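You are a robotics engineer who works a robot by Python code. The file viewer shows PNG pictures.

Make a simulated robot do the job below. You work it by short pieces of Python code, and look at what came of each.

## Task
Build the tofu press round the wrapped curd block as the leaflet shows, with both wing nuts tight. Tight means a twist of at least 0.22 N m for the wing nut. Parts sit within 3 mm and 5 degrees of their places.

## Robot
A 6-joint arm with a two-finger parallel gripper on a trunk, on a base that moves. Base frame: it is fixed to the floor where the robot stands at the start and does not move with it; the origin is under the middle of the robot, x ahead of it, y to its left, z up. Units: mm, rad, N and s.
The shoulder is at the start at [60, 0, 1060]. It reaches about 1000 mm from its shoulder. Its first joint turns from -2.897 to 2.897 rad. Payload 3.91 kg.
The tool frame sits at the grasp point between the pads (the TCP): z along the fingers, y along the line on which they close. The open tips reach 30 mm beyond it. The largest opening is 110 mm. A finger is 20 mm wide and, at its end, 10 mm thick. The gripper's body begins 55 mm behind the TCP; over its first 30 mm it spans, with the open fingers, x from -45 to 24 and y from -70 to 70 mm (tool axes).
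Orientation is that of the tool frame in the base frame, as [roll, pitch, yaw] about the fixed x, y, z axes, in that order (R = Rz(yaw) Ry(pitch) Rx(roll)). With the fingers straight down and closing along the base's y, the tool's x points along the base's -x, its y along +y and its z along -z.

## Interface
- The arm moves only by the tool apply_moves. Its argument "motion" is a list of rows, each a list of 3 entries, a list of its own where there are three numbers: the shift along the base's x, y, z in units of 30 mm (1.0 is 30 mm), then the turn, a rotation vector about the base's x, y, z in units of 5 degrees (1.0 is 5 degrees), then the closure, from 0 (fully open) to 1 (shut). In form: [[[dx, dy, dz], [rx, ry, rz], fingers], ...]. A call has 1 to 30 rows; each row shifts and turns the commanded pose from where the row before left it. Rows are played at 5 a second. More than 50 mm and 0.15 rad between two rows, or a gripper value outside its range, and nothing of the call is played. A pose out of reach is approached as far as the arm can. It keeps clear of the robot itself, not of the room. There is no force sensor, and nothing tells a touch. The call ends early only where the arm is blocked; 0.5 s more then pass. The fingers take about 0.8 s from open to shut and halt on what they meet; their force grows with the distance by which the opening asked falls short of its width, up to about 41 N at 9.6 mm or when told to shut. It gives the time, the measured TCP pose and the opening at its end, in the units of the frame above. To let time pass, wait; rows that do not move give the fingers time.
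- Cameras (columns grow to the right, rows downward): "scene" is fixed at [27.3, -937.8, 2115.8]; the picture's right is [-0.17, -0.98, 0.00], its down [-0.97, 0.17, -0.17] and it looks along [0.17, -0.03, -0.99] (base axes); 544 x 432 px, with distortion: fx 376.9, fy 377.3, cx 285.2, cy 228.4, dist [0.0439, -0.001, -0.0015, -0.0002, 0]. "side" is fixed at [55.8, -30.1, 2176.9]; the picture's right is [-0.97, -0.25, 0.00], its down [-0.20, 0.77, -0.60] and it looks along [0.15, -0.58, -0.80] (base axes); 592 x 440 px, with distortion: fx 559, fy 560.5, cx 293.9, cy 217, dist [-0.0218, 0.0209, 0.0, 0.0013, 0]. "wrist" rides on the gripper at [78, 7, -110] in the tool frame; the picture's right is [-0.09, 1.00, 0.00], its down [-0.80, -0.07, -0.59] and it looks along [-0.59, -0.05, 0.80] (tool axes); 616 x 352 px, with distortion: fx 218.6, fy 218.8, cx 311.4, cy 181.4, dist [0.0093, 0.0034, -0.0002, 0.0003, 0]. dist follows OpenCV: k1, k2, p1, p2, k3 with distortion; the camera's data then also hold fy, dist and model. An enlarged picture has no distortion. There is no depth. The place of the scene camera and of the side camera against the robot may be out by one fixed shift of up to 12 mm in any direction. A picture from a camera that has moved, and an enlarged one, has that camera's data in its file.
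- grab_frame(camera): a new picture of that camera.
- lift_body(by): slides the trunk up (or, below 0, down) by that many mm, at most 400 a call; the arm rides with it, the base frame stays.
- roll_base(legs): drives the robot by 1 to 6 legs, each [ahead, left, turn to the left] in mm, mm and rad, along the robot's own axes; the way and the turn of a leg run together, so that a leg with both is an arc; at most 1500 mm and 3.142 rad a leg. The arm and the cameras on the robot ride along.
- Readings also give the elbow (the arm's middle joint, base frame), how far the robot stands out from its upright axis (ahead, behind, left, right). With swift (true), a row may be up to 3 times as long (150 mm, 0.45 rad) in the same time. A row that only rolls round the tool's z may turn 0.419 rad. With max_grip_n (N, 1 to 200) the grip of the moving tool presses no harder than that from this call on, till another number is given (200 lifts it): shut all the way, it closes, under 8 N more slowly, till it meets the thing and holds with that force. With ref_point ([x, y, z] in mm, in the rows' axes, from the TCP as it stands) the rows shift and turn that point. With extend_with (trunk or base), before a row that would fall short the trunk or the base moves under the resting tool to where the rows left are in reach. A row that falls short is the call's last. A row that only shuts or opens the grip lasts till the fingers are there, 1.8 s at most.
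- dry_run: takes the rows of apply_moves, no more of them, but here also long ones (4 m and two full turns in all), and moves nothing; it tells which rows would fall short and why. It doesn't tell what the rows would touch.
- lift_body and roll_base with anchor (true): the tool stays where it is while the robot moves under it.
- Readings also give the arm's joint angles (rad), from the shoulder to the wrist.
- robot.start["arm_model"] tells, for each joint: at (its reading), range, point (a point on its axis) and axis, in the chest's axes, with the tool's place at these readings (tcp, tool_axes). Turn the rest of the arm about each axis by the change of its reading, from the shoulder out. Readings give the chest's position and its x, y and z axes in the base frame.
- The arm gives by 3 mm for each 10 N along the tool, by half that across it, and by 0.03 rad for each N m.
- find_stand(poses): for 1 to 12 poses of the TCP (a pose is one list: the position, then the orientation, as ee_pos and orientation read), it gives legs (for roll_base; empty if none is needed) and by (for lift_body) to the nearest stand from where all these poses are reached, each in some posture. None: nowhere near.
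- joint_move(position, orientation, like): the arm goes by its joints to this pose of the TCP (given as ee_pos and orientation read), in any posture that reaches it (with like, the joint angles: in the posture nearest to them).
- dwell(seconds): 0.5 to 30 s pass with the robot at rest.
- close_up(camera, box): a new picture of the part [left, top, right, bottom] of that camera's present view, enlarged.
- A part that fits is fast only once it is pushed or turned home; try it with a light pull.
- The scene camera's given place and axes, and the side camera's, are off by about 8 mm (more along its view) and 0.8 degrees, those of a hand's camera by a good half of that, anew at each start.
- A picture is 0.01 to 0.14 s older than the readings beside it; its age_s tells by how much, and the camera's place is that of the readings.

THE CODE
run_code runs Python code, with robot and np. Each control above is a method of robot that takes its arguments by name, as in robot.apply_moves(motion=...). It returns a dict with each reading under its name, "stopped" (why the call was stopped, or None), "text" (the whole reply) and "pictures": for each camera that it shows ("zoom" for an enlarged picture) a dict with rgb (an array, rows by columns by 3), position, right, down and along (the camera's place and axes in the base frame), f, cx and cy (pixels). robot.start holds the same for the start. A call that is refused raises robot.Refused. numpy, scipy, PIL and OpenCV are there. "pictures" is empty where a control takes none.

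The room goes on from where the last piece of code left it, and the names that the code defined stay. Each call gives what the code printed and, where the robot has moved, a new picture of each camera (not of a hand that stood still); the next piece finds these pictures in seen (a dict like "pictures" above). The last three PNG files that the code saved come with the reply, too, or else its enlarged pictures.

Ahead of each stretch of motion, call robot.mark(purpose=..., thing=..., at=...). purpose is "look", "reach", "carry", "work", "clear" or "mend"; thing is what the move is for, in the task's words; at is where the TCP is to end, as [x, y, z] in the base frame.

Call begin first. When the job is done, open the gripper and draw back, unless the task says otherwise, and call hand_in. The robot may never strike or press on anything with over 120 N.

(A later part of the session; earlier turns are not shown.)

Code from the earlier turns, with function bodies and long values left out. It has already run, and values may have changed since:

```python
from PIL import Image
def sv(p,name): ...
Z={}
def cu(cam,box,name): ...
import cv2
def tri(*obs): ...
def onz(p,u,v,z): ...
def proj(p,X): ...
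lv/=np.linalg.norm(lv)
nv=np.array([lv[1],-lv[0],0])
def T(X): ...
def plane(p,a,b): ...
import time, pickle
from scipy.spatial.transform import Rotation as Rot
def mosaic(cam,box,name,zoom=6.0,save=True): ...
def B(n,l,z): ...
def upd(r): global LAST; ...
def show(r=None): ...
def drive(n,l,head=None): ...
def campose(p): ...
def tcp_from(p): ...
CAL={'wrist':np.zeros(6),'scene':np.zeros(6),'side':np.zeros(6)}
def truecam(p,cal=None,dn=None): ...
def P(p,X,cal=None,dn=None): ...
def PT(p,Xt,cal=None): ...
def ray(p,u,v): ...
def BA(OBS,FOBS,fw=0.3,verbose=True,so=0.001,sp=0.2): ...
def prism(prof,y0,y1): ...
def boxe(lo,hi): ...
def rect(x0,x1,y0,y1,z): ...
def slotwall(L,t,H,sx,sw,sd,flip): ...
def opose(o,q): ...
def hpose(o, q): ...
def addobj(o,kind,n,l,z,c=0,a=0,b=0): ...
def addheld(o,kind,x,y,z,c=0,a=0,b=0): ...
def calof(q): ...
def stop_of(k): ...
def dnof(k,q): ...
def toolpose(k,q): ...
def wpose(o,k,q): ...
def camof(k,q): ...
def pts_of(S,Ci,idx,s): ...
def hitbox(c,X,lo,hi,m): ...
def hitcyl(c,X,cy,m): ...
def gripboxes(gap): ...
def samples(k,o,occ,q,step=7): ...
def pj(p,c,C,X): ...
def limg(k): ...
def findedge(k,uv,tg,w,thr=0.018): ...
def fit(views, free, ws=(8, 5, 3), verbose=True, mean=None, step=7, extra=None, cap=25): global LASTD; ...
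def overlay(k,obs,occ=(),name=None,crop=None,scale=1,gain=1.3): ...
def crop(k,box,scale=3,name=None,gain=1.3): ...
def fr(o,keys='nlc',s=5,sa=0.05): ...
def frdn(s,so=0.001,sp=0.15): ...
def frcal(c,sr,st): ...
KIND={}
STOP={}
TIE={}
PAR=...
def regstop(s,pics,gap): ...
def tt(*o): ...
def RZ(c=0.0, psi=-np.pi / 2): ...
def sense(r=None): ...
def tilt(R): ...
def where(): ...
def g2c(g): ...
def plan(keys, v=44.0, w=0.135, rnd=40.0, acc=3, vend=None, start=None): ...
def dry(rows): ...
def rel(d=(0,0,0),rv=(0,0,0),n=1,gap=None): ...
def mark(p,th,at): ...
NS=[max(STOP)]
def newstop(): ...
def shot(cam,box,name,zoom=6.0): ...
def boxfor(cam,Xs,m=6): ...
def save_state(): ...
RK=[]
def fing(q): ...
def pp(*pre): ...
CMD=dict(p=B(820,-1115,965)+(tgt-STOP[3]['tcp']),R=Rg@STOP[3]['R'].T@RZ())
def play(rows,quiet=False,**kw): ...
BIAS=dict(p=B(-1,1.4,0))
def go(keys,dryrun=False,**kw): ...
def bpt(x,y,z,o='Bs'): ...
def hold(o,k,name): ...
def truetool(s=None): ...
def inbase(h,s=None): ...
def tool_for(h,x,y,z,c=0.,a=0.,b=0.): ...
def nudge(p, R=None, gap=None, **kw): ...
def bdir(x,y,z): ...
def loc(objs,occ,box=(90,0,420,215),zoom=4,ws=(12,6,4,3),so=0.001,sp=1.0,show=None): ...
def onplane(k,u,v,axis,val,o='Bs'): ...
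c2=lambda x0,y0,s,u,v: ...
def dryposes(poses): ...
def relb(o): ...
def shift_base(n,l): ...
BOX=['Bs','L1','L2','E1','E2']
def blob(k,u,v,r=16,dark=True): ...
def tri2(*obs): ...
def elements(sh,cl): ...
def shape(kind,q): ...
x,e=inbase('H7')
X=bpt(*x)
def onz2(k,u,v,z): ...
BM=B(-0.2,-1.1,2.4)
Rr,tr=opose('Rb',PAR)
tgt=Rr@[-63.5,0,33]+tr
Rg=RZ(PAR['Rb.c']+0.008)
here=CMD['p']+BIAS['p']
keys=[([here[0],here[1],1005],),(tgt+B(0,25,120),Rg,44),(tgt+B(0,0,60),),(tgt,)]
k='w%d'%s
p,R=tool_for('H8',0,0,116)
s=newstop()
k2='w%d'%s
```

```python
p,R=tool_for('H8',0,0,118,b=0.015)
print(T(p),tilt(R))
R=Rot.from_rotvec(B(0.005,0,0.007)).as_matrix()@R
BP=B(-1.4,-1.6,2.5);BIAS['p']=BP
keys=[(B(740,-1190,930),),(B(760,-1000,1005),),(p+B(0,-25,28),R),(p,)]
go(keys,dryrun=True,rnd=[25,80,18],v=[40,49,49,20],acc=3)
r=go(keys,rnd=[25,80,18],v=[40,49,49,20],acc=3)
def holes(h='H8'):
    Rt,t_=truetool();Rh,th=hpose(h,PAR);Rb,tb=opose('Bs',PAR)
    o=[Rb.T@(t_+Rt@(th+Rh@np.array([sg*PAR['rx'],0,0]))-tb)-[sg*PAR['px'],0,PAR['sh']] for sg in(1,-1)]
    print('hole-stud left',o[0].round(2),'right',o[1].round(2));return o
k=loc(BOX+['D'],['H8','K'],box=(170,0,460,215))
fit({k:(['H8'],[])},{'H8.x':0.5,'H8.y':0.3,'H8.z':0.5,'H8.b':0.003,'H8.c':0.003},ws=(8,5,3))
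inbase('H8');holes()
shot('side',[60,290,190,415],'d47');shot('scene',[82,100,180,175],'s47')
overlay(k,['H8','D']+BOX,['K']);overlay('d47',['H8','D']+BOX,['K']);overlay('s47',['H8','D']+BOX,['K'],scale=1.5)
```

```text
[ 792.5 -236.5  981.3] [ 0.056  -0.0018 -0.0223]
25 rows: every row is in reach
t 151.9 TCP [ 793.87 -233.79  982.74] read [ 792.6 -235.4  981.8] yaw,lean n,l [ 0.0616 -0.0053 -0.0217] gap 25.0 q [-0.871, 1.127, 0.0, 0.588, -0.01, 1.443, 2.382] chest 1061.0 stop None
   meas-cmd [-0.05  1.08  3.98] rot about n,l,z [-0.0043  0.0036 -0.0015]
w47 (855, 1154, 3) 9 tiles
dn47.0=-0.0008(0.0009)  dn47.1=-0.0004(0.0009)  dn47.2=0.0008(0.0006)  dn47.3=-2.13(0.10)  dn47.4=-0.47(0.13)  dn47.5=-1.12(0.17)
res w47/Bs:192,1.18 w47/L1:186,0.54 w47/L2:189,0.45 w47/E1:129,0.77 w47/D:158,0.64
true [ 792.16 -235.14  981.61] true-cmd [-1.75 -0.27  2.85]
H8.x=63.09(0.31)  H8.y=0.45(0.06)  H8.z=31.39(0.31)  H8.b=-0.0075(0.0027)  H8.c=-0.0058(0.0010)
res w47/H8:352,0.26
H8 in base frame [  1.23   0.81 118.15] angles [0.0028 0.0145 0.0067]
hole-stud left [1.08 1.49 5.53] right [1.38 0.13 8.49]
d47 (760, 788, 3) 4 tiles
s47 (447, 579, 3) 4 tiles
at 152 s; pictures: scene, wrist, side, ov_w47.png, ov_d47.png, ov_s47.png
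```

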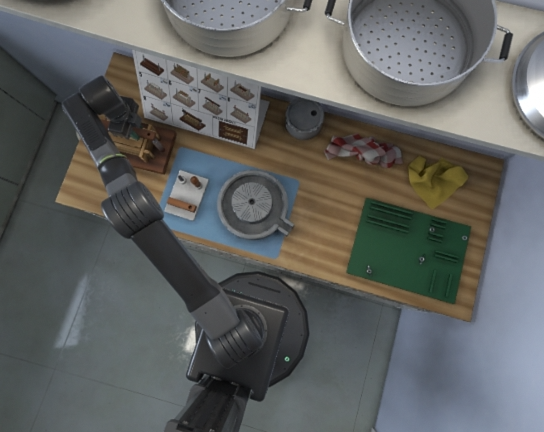

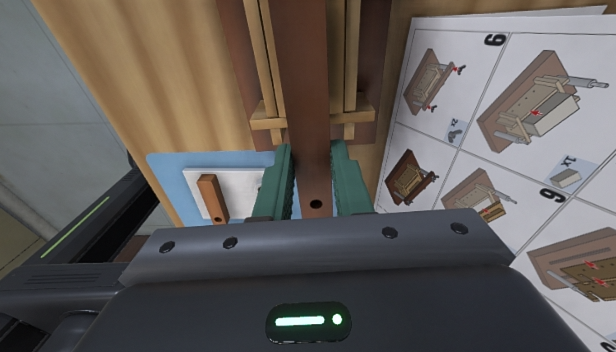

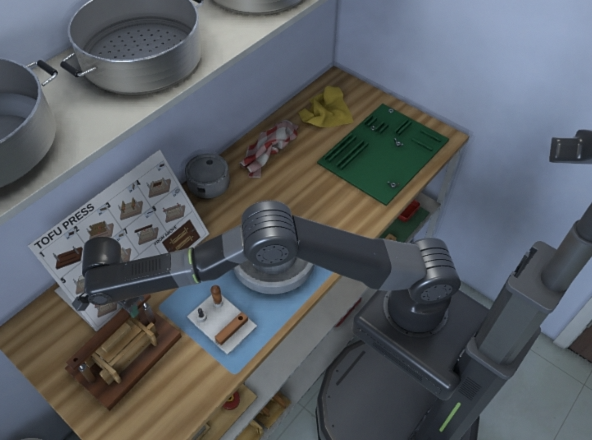

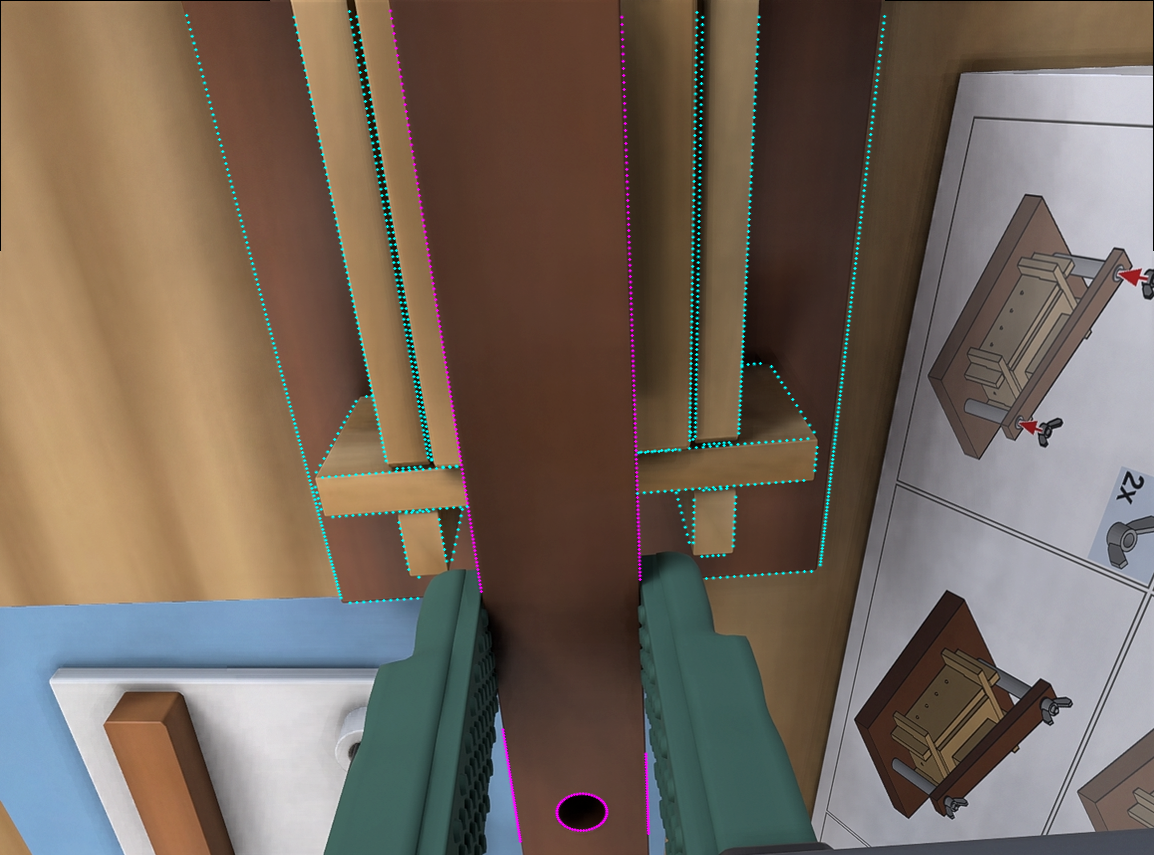

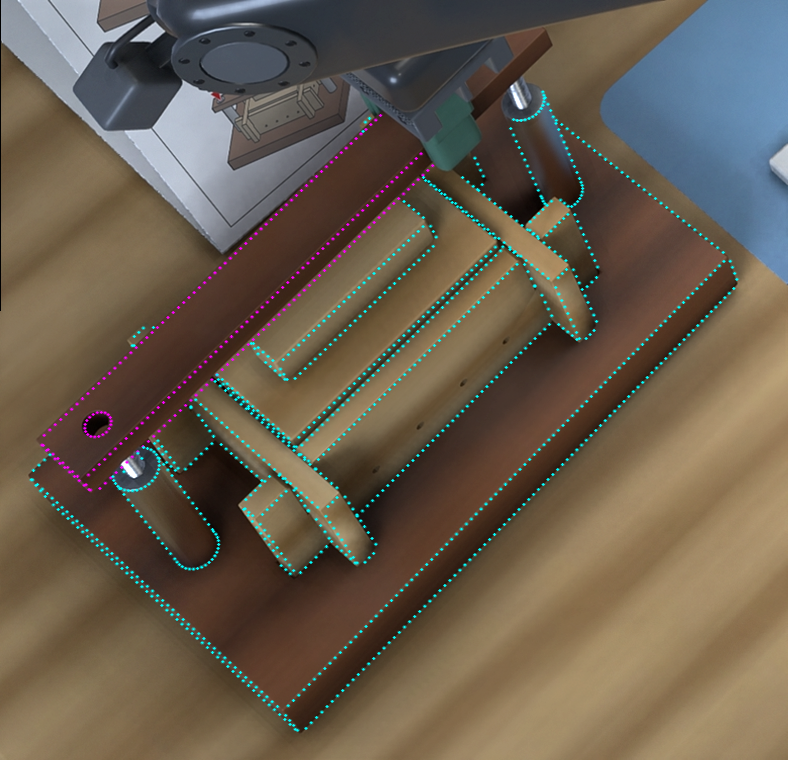

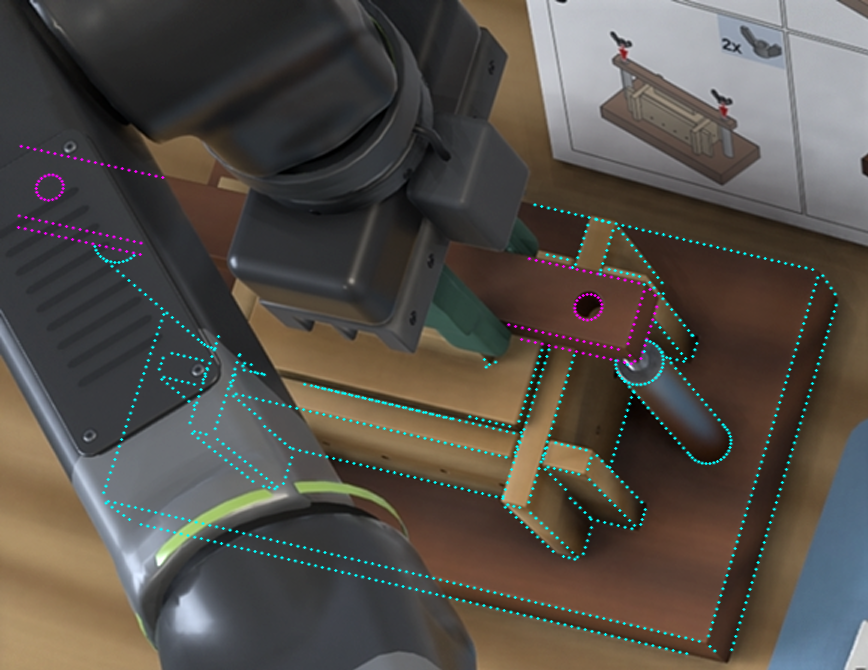

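```python
def barcheck():
    k=loc(BOX+['D'],['H8','K'],box=(170,0,460,215));o=holes();s=NS[0]
    d='d%d'%s;mosaic('side',[60,300,150,400],d,6,save=False)['stop']=s
    sv_={q:PAR[q] for q in('side3','side4')}
    Z[d]['mask']=np.zeros(Z[d]['rgb'].shape[:2],bool);Z[d]['mask'][:130]=True
    fit({d:(['Bs','L2','E2'],['H8','D','L1','E1'])},{'side3':2,'side4':2},ws=(5,3),verbose=False)
    Rt,t_=truetool();Rh,th=hpose('H8',PAR);X=t_+Rt@(th+Rh@np.array([PAR['rx'],0,PAR['rH']]));uv=P(d,X)
    ob=blob(d,int(round(uv[0])),int(round(uv[1])),r=18);Rb,tb=opose('Bs',PAR)
    print('side cam: left hole top at',onplane(d,*ob,2,(Rb.T@(X-tb))[2])-[PAR['px'],0,0],'px',np.round(ob,1),uv.round(1))
    overlay(d,['H8','D']+BOX,['K'],crop=(10,230,260,480),scale=4);PAR.update(sv_);CAL.update(calof(PAR));return o
mark('work','bar',p-[0,0,35])
r=play(rel(bdir(-1.0,-0.3,-3.2),rv=(0,0,-0.0065),n=2))
o=barcheck()
```

```text
t 152.6 TCP [ 793.73 -235.16  979.42] read [ 792.6 -235.9  979.1] yaw,lean n,l [ 0.0514  0.0037 -0.0218] gap 25.0 q [-0.871, 1.122, 0.0, 0.609, -0.016, 1.422, 2.391] chest 1061.0 stop None
   meas-cmd [-0.54  0.69  3.86] rot about n,l,z [-0.0045 -0.0056 -0.0051]
w48 (855, 1154, 3) 9 tiles
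dn48.0=-0.0008(0.0008)  dn48.1=-0.0004(0.0009)  dn48.2=0.0012(0.0006)  dn48.3=-2.89(0.10)  dn48.4=-0.98(0.13)  dn48.5=-0.92(0.17)
res w48/Bs:237,0.95 w48/L1:187,0.60 w48/L2:192,0.58 w48/E1:136,0.92 w48/D:159,0.69
true [ 791.56 -237.3   978.51] true-cmd [-2.7  -1.45  2.95]
hole-stud left [-1.07  0.31  2.33] right [-0.77  0.93  5.4 ]
d48 (609, 599, 3) 2 tiles
side cam: left hole top at [ -0.75459608  -0.78       126.82      ] px [125.6 359.8] [127.8 361.4]
at 153 s; pictures: scene, wrist, side, ov_d48.png
```

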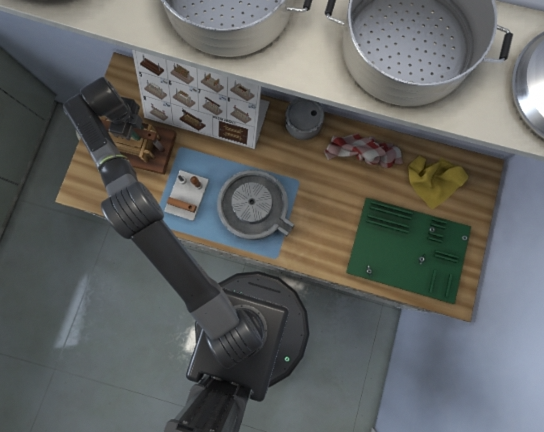

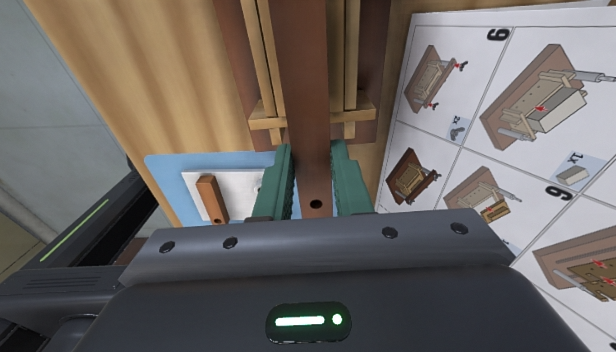

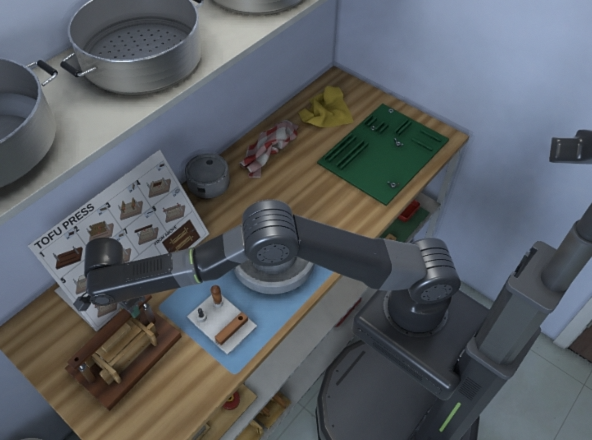

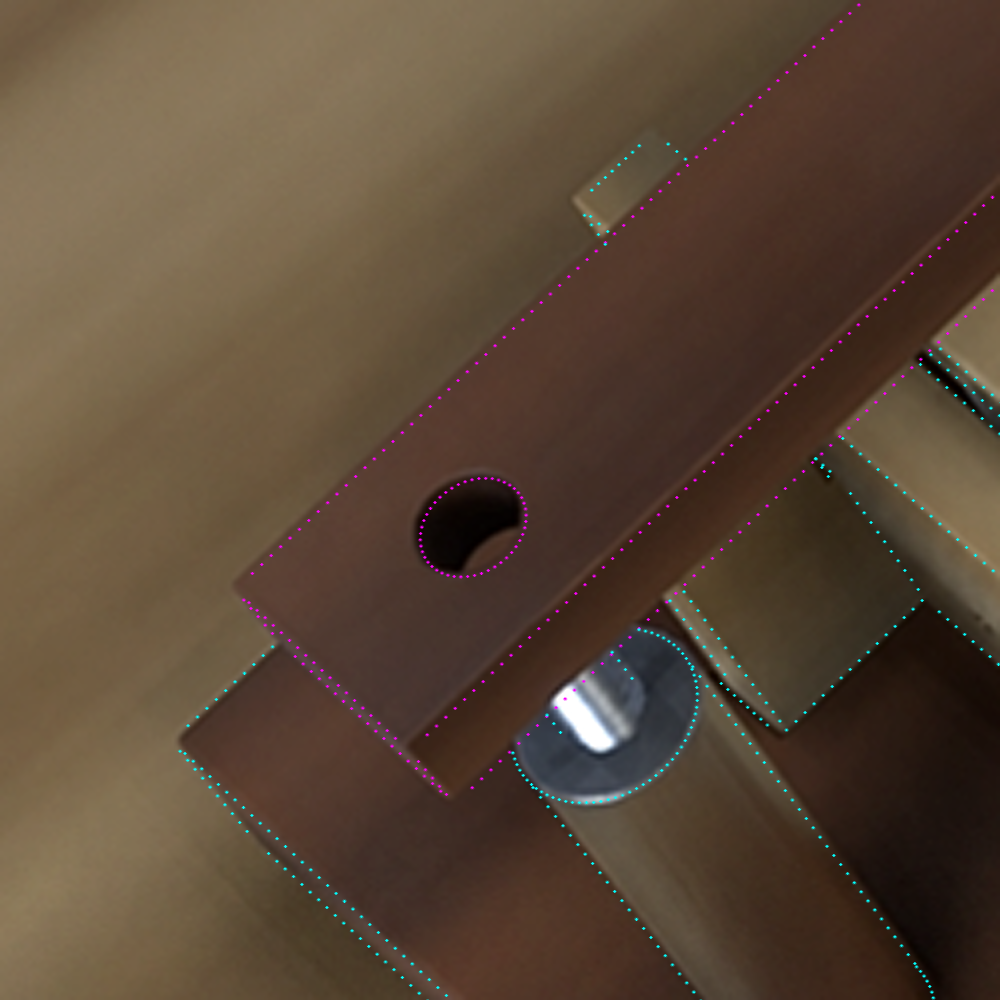

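```python
r=play(rel(bdir(0.6,-0.1,-1.0))+rel((0,0,-3.4),n=2))
o=barcheck()
```

```text
t 153.6 TCP [ 792.16 -235.08  973.84] read [ 792.5 -236.5  974. ] yaw,lean n,l [ 0.052   0.0036 -0.022 ] gap 25.0 q [-0.871, 1.127, 0.0, 0.613, -0.016, 1.414, 2.393] chest 1061.0 stop None
   meas-cmd [-2.18  0.17  2.68] rot about n,l,z [-0.0047 -0.0054 -0.0044]
w49 (855, 1154, 3) 9 tiles
dn49.0=-0.0007(0.0008)  dn49.1=-0.0006(0.0009)  dn49.2=0.0011(0.0006)  dn49.3=-1.28(0.09)  dn49.4=-0.66(0.12)  dn49.5=-0.60(0.16)
res w49/Bs:240,0.96 w49/L1:188,0.60 w49/L2:192,0.56 w49/E1:136,0.93 w49/D:165,0.69
true [ 791.3  -236.23  973.25] true-cmd [-3.04 -0.99  2.09]
hole-stud left [ 0.01  0.61 -2.94] right [0.31 1.12 0.14]
d49 (609, 599, 3) 2 tiles
side cam: left hole top at [  0.20540392   0.06       121.55      ] px [129.3 368.6] [130.3 369.6]
at 154 s; pictures: scene, wrist, side, ov_d49.png
```

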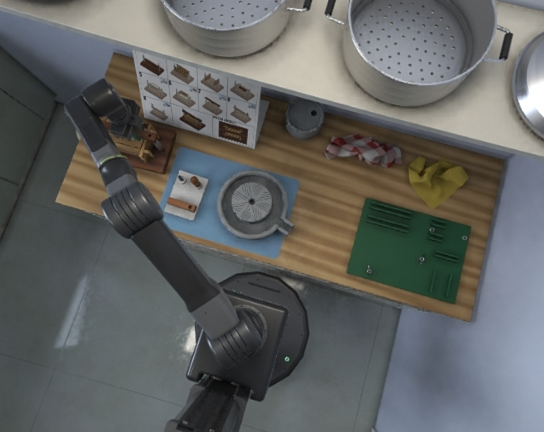

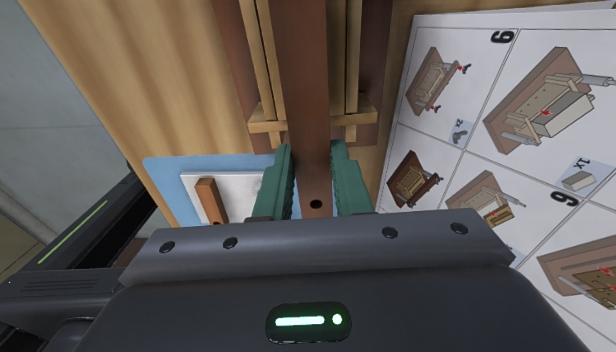

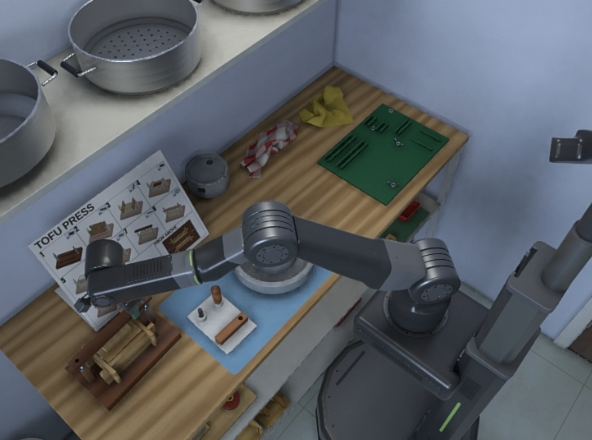

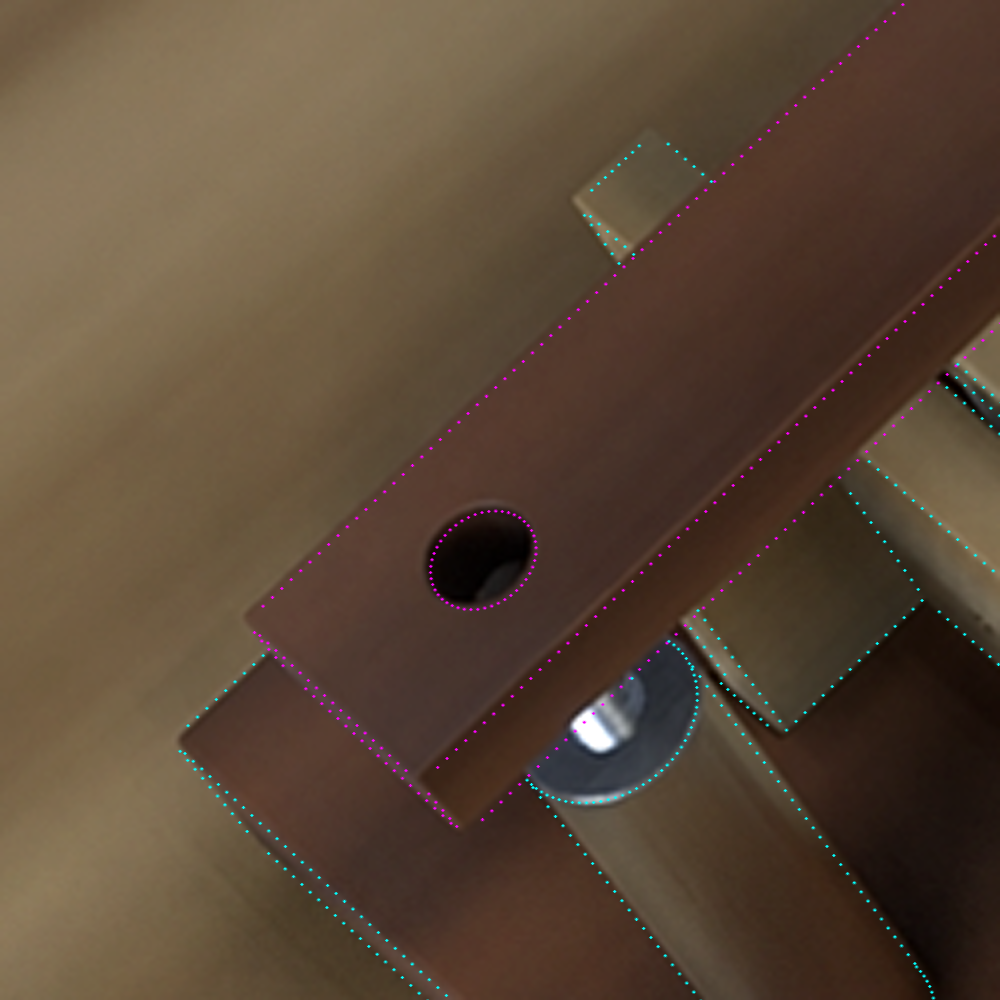

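```python
r=play(rel(bdir(-0.1,-0.5,-0.5))+rel((0,0,-5),n=2))
o=barcheck()
```

```text
t 154.6 TCP [ 793.65 -236.35  968.62] read [ 792.8 -236.2  967.6] yaw,lean n,l [ 0.0521  0.0018 -0.0229] gap 25.0 q [-0.869, 1.134, 0.0, 0.616, -0.016, 1.405, 2.391] chest 1061.0 stop None
   meas-cmd [-1.19 -1.04  2.96] rot about n,l,z [-0.0056 -0.0036 -0.0044]
w50 (855, 1154, 3) 9 tiles
dn50.0=-0.0006(0.0008)  dn50.1=-0.0006(0.0009)  dn50.2=0.0010(0.0006)  dn50.3=-1.37(0.09)  dn50.4=0.05(0.12)  dn50.5=-0.78(0.16)
res w50/Bs:180,1.17 w50/L1:192,0.61 w50/L2:196,0.66 w50/E1:138,0.99 w50/D:171,0.82
true [ 792.4  -236.9   967.84] true-cmd [-2.44 -1.59  2.18]
hole-stud left [-0.74 -0.4  -8.46] right [-0.44  0.12 -5.23]
d50 (609, 599, 3) 2 tiles
side cam: left hole top at [ -0.60459608  -1.85       116.03      ] px [132.2 369.9] [134.6 372.3]
at 155 s; pictures: scene, wrist, side, ov_d50.png
```

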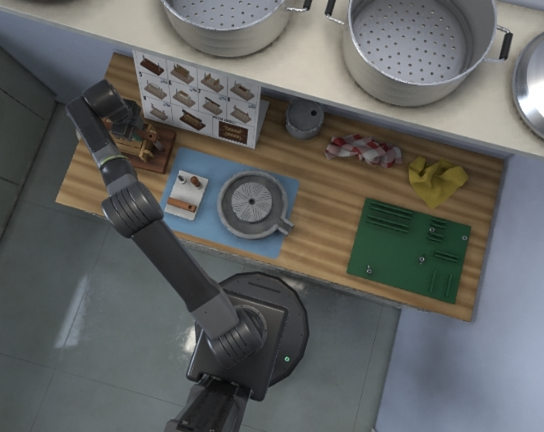

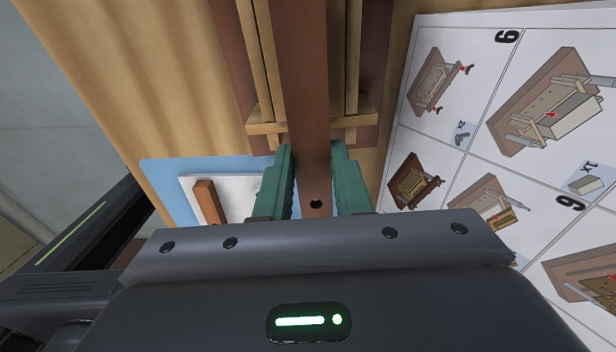

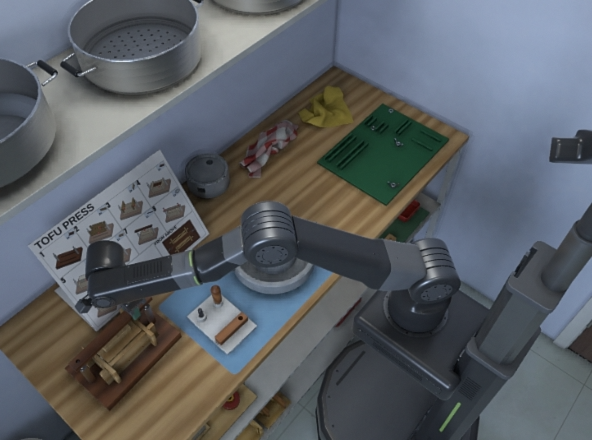

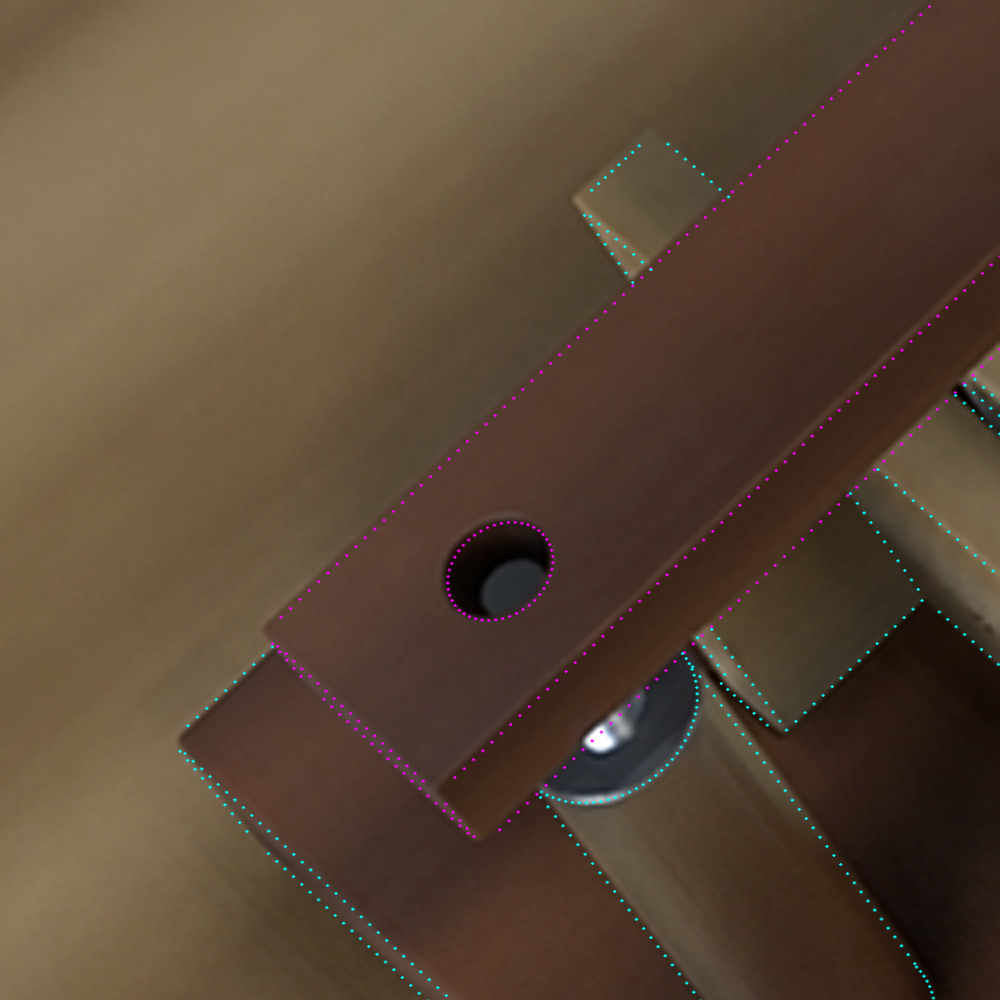

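```python
r=play(plan([(CMD['p']+B(*bdir(0.1,0.2,-24.5)),Rot.from_rotvec(B(0.014,0,0)).as_matrix()@CMD['R'])],start=(CMD['p'],CMD['R']),v=7,acc=1.5))
o=barcheck();fit({'w%d'%NS[0]:(['H8'],[])},{'H8.x':0.5,'H8.y':0.3,'H8.z':0.5,'H8.b':0.01,'H8.c':0.003},ws=(8,5,3));inbase('H8');overlay('w%d'%NS[0],['H8','D']+BOX,['K'])
```

```text
t 155.8 TCP [ 792.99 -236.55  945.06] read [ 792.9 -236.5  946.2] yaw,lean n,l [ 0.0507 -0.0031 -0.0083] gap 25.0 q [-0.866, 1.154, 0.0, 0.639, -0.002, 1.354, 2.384] chest 1061.0 stop None
   meas-cmd [-1.64 -1.32  3.9 ] rot about n,l,z [-0.005   0.0013 -0.0058]
w51 (855, 1154, 3) 9 tiles
dn51.0=-0.0004(0.0008)  dn51.1=-0.0005(0.0009)  dn51.2=0.0013(0.0006)  dn51.3=-0.66(0.07)  dn51.4=0.33(0.10)  dn51.5=0.11(0.13)
res w51/Bs:177,1.17 w51/L1:205,0.51 w51/L2:202,1.02 w51/E1:137,1.17 w51/D:196,0.70
true [ 792.26 -236.54  945.17] true-cmd [-2.38 -1.31  4.02]
hole-stud left [  0.12  -0.32 -28.66] right [  0.4    0.42 -28.49]
d51 (609, 599, 3) 2 tiles
side cam: left hole top at [-0.10459608 -0.8        95.83      ] px [149.2 393.5] [149.5 394.7]
H8.x=63.13(0.37)  H8.y=0.39(0.05)  H8.z=31.34(0.33)  H8.b=-0.0099(0.0057)  H8.c=-0.0044(0.0010)
res w51/H8:349,0.14
H8 in base frame [ 0.3   0.11 82.61] angles [-0.0001 -0.0016 -0.0023]
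at 156 s; pictures: scene, wrist, side, ov_d51.png, ov_w51.png
```

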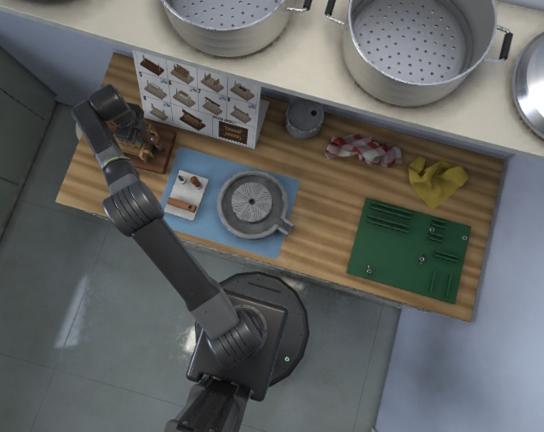

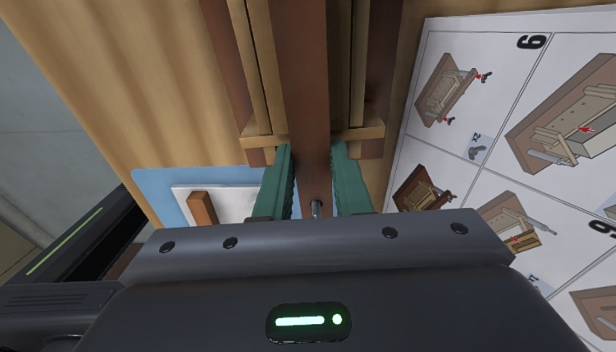

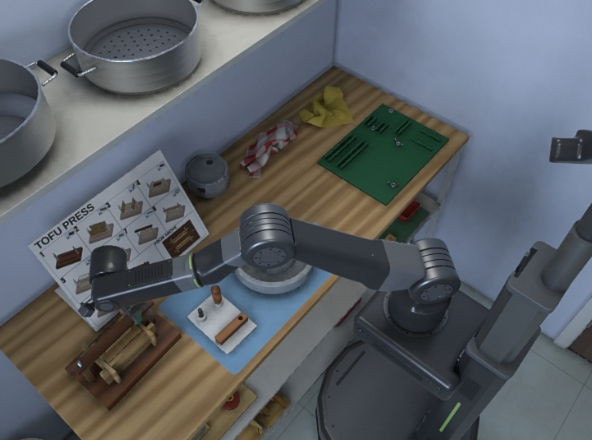

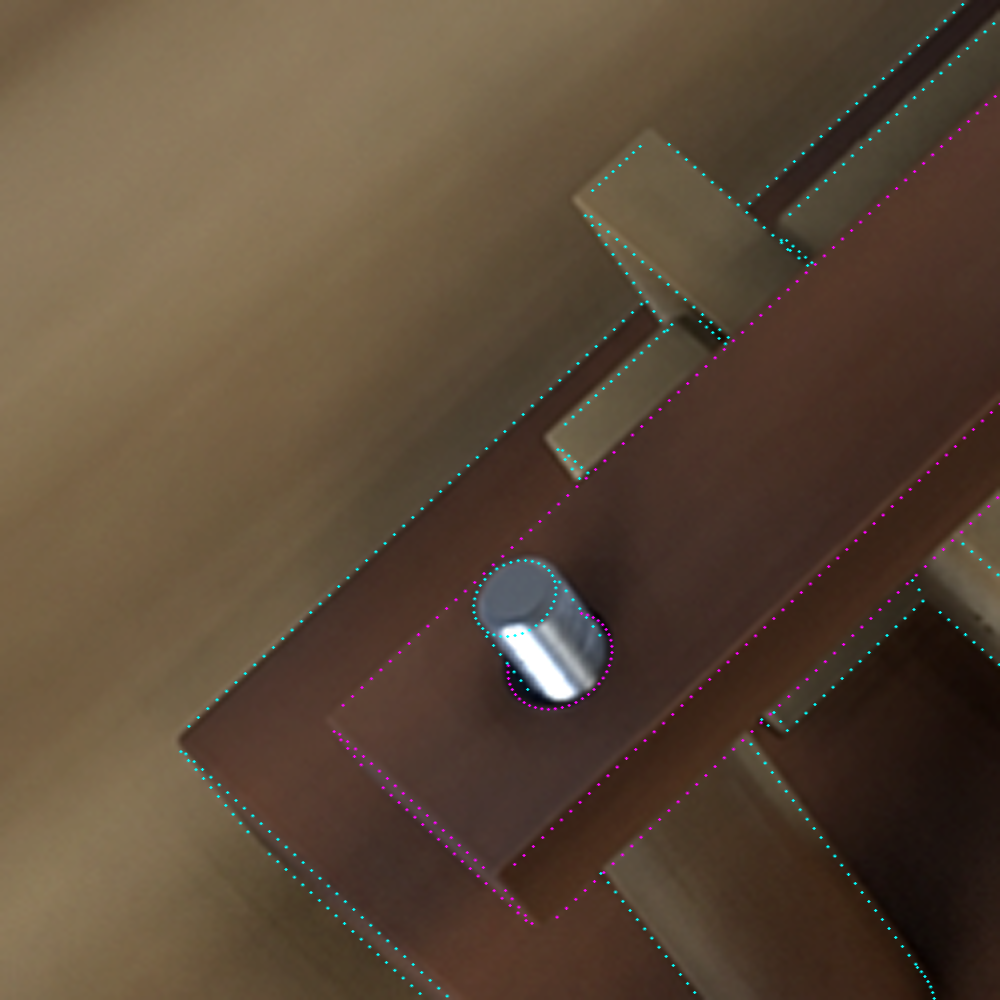

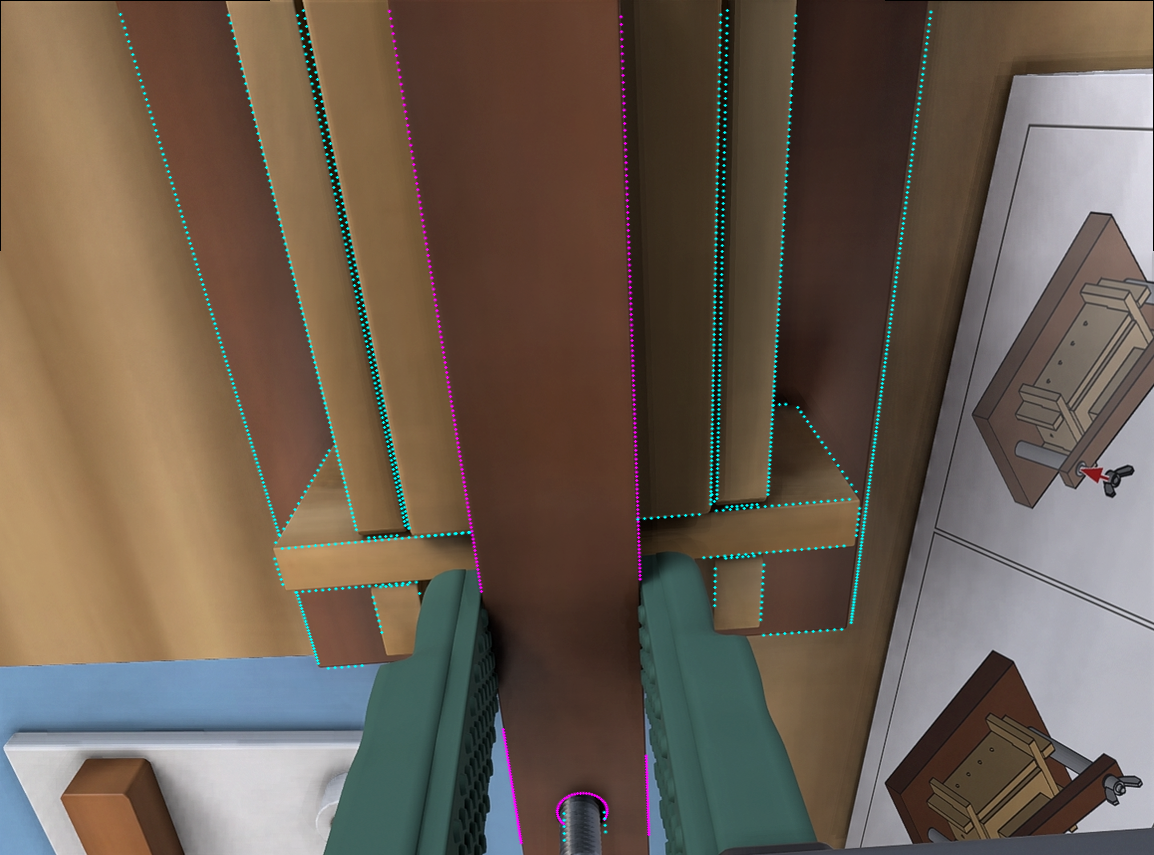

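```python
x,e=inbase('H8');X=bpt(*x);addobj('R2','bar',X@nv,X@lv,X[2],c=PAR['Bs.c']+e[2])
PAR_bak=dict(PAR)
VG={'w6':(['Bs'],['H1']),'w7':(['Bs'],['H1']),'w17':(['Bs'],['H3','L1','L2']),'w18':(['Bs'],['H3','L1','L2']),'w20':(['Bs'],['H3','L1','L2']),'w21':(['Bs'],['L1','L2','E2']),
'w24':(['Bs'],['H4','L1','L2','E2']),'w25':(['Bs'],['H4','L1','L2','E2']),'w27':(['Bs','L1','L2','E2'],['H4']),'w30':(BOX,['H5']),'w32':(BOX,['H5']),'w33':(BOX,[]),'w39':(BOX,['K']),'w43':(BOX,['H7']),'w47':(BOX,['H8','D']),'w51':(BOX,['H8','D']),
'sB0':(['Bs'],[]),'dB0':(['Bs'],[]),'d33':(BOX,[]),'d39':(BOX,['K'])}
for d in('d33','d39'):
    m=np.zeros(Z[d]['rgb'].shape[:2],np.uint8);cv2.fillPoly(m,[np.array([(0,0),(788,0),(788,100),(420,160),(420,300),(240,260),(0,260)])],1);Z[d]['mask']=m>0
fg={k:1 for k in 'bL bW bH gL gy gw px ph pr sh sr sr2 lL lt lH eL et eH'.split()}
for k_ in VG:
    if Z[k_]['cam']=='wrist':fg.update(frdn(Z[k_]['stop'],0.001,0.7))
fg.update(fr('Bs','nlzc',2,0.003))
for o in('L1','L2','E1','E2'):fg.update(fr(o,'nlzc',1,0.004))
fg.update(frcal('wrist',0.0012,1.0));fg.update({c+str(i):1.5 for c in('scene','side') for i in(3,4,5)});fg.update(fw=0.5,fg=0.3,fz=0.3)
t0=time.time();fit(VG,fg,ws=(5,3,3),extra=fing,verbose=False,step=10);print(time.time()-t0)
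pp('wrist','Bs','b','g','p','s','l','e','fw','fg','fz')
for o in('L1','L2','E1','E2'):relb(o)
for k_ in VG:
    if Z[k_]['cam']=='wrist':s_=Z[k_]['stop'];print(k_,T([PAR['dn%d.%d'%(s_,i)] for i in(3,4,5)]),end=' ')
print();print(' '.join('%s/%s:%.2f'%(d[0],d[1],np.median(np.abs(r_))) for d,r_ in zip(*LASTD)))
```

```text
H8 in base frame [ 0.3   0.11 82.61] angles [-0.0001 -0.0016 -0.0023]
24.337374448776245
bL=249.22  bW=159.44  bH=27.02  gL=170.99  gy=35.87  gw=11.05  px=101.83  ph=82.48  pr=8.89  sh=110.88  sr=3.91  sr2=3.95  lL=169.61  lt=9.85  lH=65.21  lsx=61.77  lsw=11.08  lsd=30.09  eL=117.73  et=9.93  eH=59.28  esx=36.04  esw=11.70  esd=30.11  wrist0=-0.0083  wrist1=-0.0053  wrist2=-0.0012  wrist3=0.2420  wrist4=-1.8237  wrist5=1.4428  scene0=-0.0045  scene1=0.0094  scene2=0.0074  scene3=11.4466  scene4=0.5532  scene5=5.2826  side0=-0.0038  side1=0.0007  side2=0.0011  side3=7.2858  side4=-7.2647  side5=-8.4890  Bs.n=789.70  Bs.l=-173.65  Bs.z=830.65  Bs.a=0.0000  Bs.b=0.0000  Bs.c=0.0500  fw=9.55  fg=0.73  fz=29.82
L1 in base [  0.57 -35.85  -5.26] [-0.0001 -0.      0.001 ]
L2 in base [ 0.22 36.19 -5.27] [0.0004 0.     0.0003]
E1 in base [-62.04  -0.19   0.54] [0.     0.     1.5717]
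E2 in base [61.9   0.34  0.83] [0.     0.     1.5737]
w6 [ 0.4  0.1 -0.5] w7 [ 1.2  0.5 -0.2] w17 [-1.5  0.2 -1.2] w18 [ 0.3 -0.4  0.4] w20 [ 0.  -0.6  0.3] w21 [ 0.3 -0.1  0.8] w24 [-1.8  0.7 -0.4] w25 [ 0.3 -0.5 -0. ] w27 [0.7 1.  0.1] w30 [-0.2 -0.7 -0.4] w32 [-0.7 -0.6  0.3] w33 [ 0.7 -0.8  0.7] w39 [-0.7 -1.1 -0. ] w43 [ 0.1 -0.2  0.5] w47 [-1.  -0.4 -0.4] w51 [0.2 0.8 0.5] 
w6/Bs:0.45 w7/Bs:0.18 w17/Bs:0.36 w18/Bs:0.28 w20/Bs:0.32 w21/Bs:0.42 w24/Bs:0.25 w25/Bs:0.17 w27/Bs:0.25 w27/L1:0.32 w27/L2:0.23 w27/E2:0.35 w30/Bs:0.29 w30/L1:0.10 w30/L2:0.18 w30/E1:0.48 w30/E2:0.22 w32/Bs:0.49 w32/L1:0.14 w32/L2:0.34 w32/E1:0.80 w32/E2:0.16 w33/Bs:0.48 w33/L1:0.57 w33/L2:0.34 w33/E1:0.37 w33/E2:0.27 w39/Bs:0.22 w39/L1:0.14 w39/L2:0.28 w39/E1:0.09 w39/E2:0.25 w43/Bs:0.27 w43/L1:0.25 w43/L2:0.39 w43/E1:0.23 w43/E2:0.40 w47/Bs:0.47 w47/L1:0.30 w47/L2:0.18 w47/E1:0.23 w51/Bs:0.34 w51/L1:0.40 w51/L2:0.38 w51/E1:0.36 sB0/Bs:0.20 dB0/Bs:0.22 d33/Bs:0.18 d33/L1:0.49 d33/L2:0.24 d33/E1:0.24 d33/E2:0.23 d39/Bs:0.19 d39/L1:0.52 d39/L2:0.65 d39/E1:0.49 d39/E2:0.39
at 156 s; pictures: none, as the robot has not moved
```

```python
shot('scene',[365,290,455,400],'wallS',zoom=5)
shot('side',[415,235,575,360],'wallD',zoom=4)
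Image.fromarray(Z['w28b']['rgb']).save('w28b.png')
```

```text
wallS (545, 537, 3) 2 tiles
wallD (506, 642, 3) 4 tiles
at 156 s; pictures: wallS.png, wallD.png, w28b.png
```

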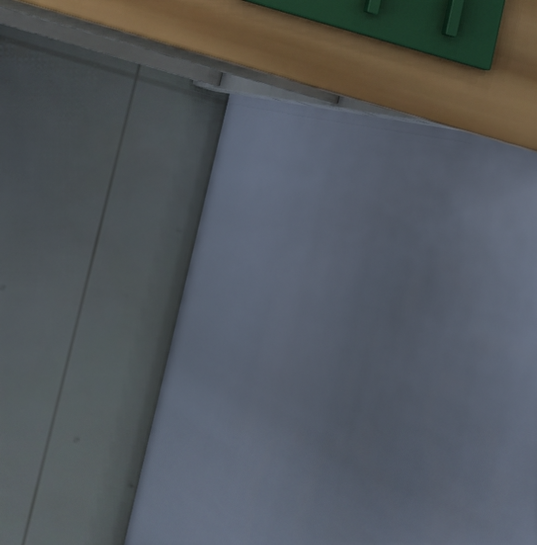

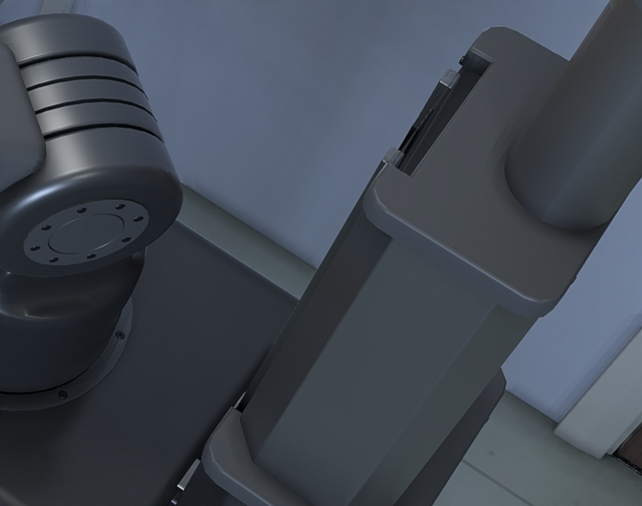

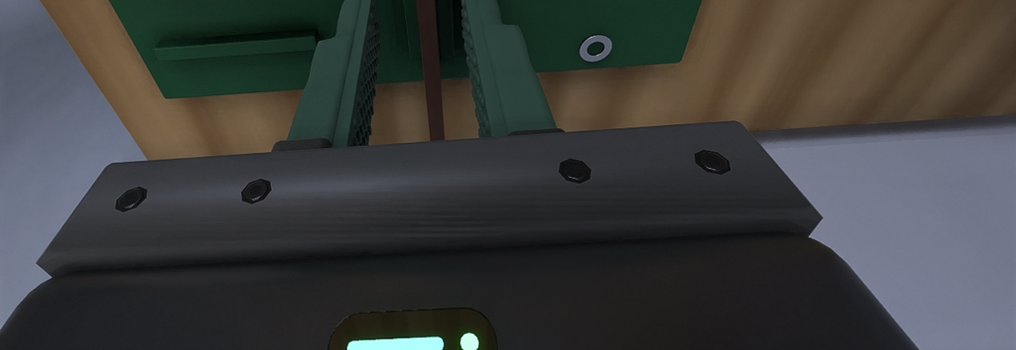

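```python
print('wall/floor',onz2('wallS',228,95,0),onz2('wallS',125,543,0),onz2('wallD',185,185,0),onz2('wallD',315,268,0),onz2('wallD',540,408,0))
print('table right edge',onz2('s28',372,0,803.6),onz2('s28',266,515,803.6),onz2('w28b',900,125,803.6))
print('housing corner',T(tri2(('s28',395,327),('d28',333,95))),[onz2('s28',395,327,z) for z in(1095,1115,1135)],'TCP',T(STOP[28]['tcp']))
# refresh the mat parts with the new calibration
VM={'w15':(['W1','N2','Rb','F'],['E1x']),}
KIND['E1x']='end'
fm={}
for s_ in(2,3,22,23,28,29,34,40):fm.update(frdn(s_,0.001,0.7))
addobj('E1x','end',817.5,-1283.7,810,c=0.005)
VM={'w2':(['N1','N2','Rb','F'],RK[4:]),'w22':(['W1','N2','Rb','F'],['E1x']+RK[2:]),'w23':(['W1','N2','Rb','F'],['E1x']+RK[2:]),'w28':(['W1','W2','N2','F'],RK[4:]),'w29':(['W1','W2','N2'],[]),'w34':(['N2','Rb'],[]),'w40':(['N1','Rb'],[]),'w3':(['N1','N2','W1'],[]),'sM0':(['N1','N2','W1','W2','Rb','F'],RK),'dM0':(['N1','N2','Rb','F'],RK)}
for o in('W1','W2','N1','N2'):fm.update(fr(o,'nl',1.5))
fm.update(fr('Rb','nlc',1.5,0.003));fm.update(fr('F','nlc',1.5,0.003));fm.update({'mat.z':1.5,'wR':0.3,'wr':0.3,'wH':0.3,'nH':1,'nR':0.3,'nr':0.3,'rH':0.3});fm.update({c+str(i):1.0 for c in('scene','side') for i in(3,4,5)})
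sv_={q:PAR[q] for q in PAR if q[:-1] in('scene','side')}
fit(VM,fm,ws=(6,4,3),verbose=False);pp('W','N','mat.z','w','n','rH');PAR.update(sv_);CAL.update(calof(PAR));save_state()
crop('w28',(460,30,760,190),4,gain=1.6);crop('w40',(240,430,420,620),5,gain=1.6);crop('w1a',(240,230,400,340),6,gain=1.8)
```

```text
wall/floor [  529.3 -1478.7     0. ] [   43.9 -1483.4     0. ] [  345.6 -1481.6     0. ] [  183.7 -1482.3     0. ] [  -76.2 -1487.4     0. ]
table right edge [ 1078.2 -1460.2   803.6] [  598.  -1462.4   803.6] [  994.4 -1462.3   803.6]
housing corner [  706.6 -1379.2  1101.4] [array([  713.6, -1380.5,  1095. ]), array([  708.4, -1369.6,  1115. ]), array([  703.1, -1358.8,  1135. ])] TCP [  709.6 -1330.9   885.7]
rH=13.49  wH=1.35  wR=7.98  wr=4.27  nH=9.51  nR=7.00  nr=4.28  wrist0=-0.0083  wrist1=-0.0053  wrist2=-0.0012  wrist3=0.2420  wrist4=-1.8237  wrist5=1.4428  mat.z=810.15  W1.n=792.41  W1.l=-1269.65  W1.z=810.15  W1.a=0.0000  W1.b=0.0000  W1.c=0.0000  W2.n=795.27  W2.l=-1383.27  W2.z=810.15  W2.a=0.0000  W2.b=0.0000  W2.c=0.0000  N1.n=587.98  N1.l=-1093.31  N1.z=810.15  N1.a=0.0000  N1.b=0.0000  N1.c=0.0000  N2.n=679.39  N2.l=-1255.91  N2.z=810.15  N2.a=0.0000  N2.b=0.0000  N2.c=0.0000
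at 156 s; pictures: cr_w28.png, cr_w40.png, cr_w1a.png
```

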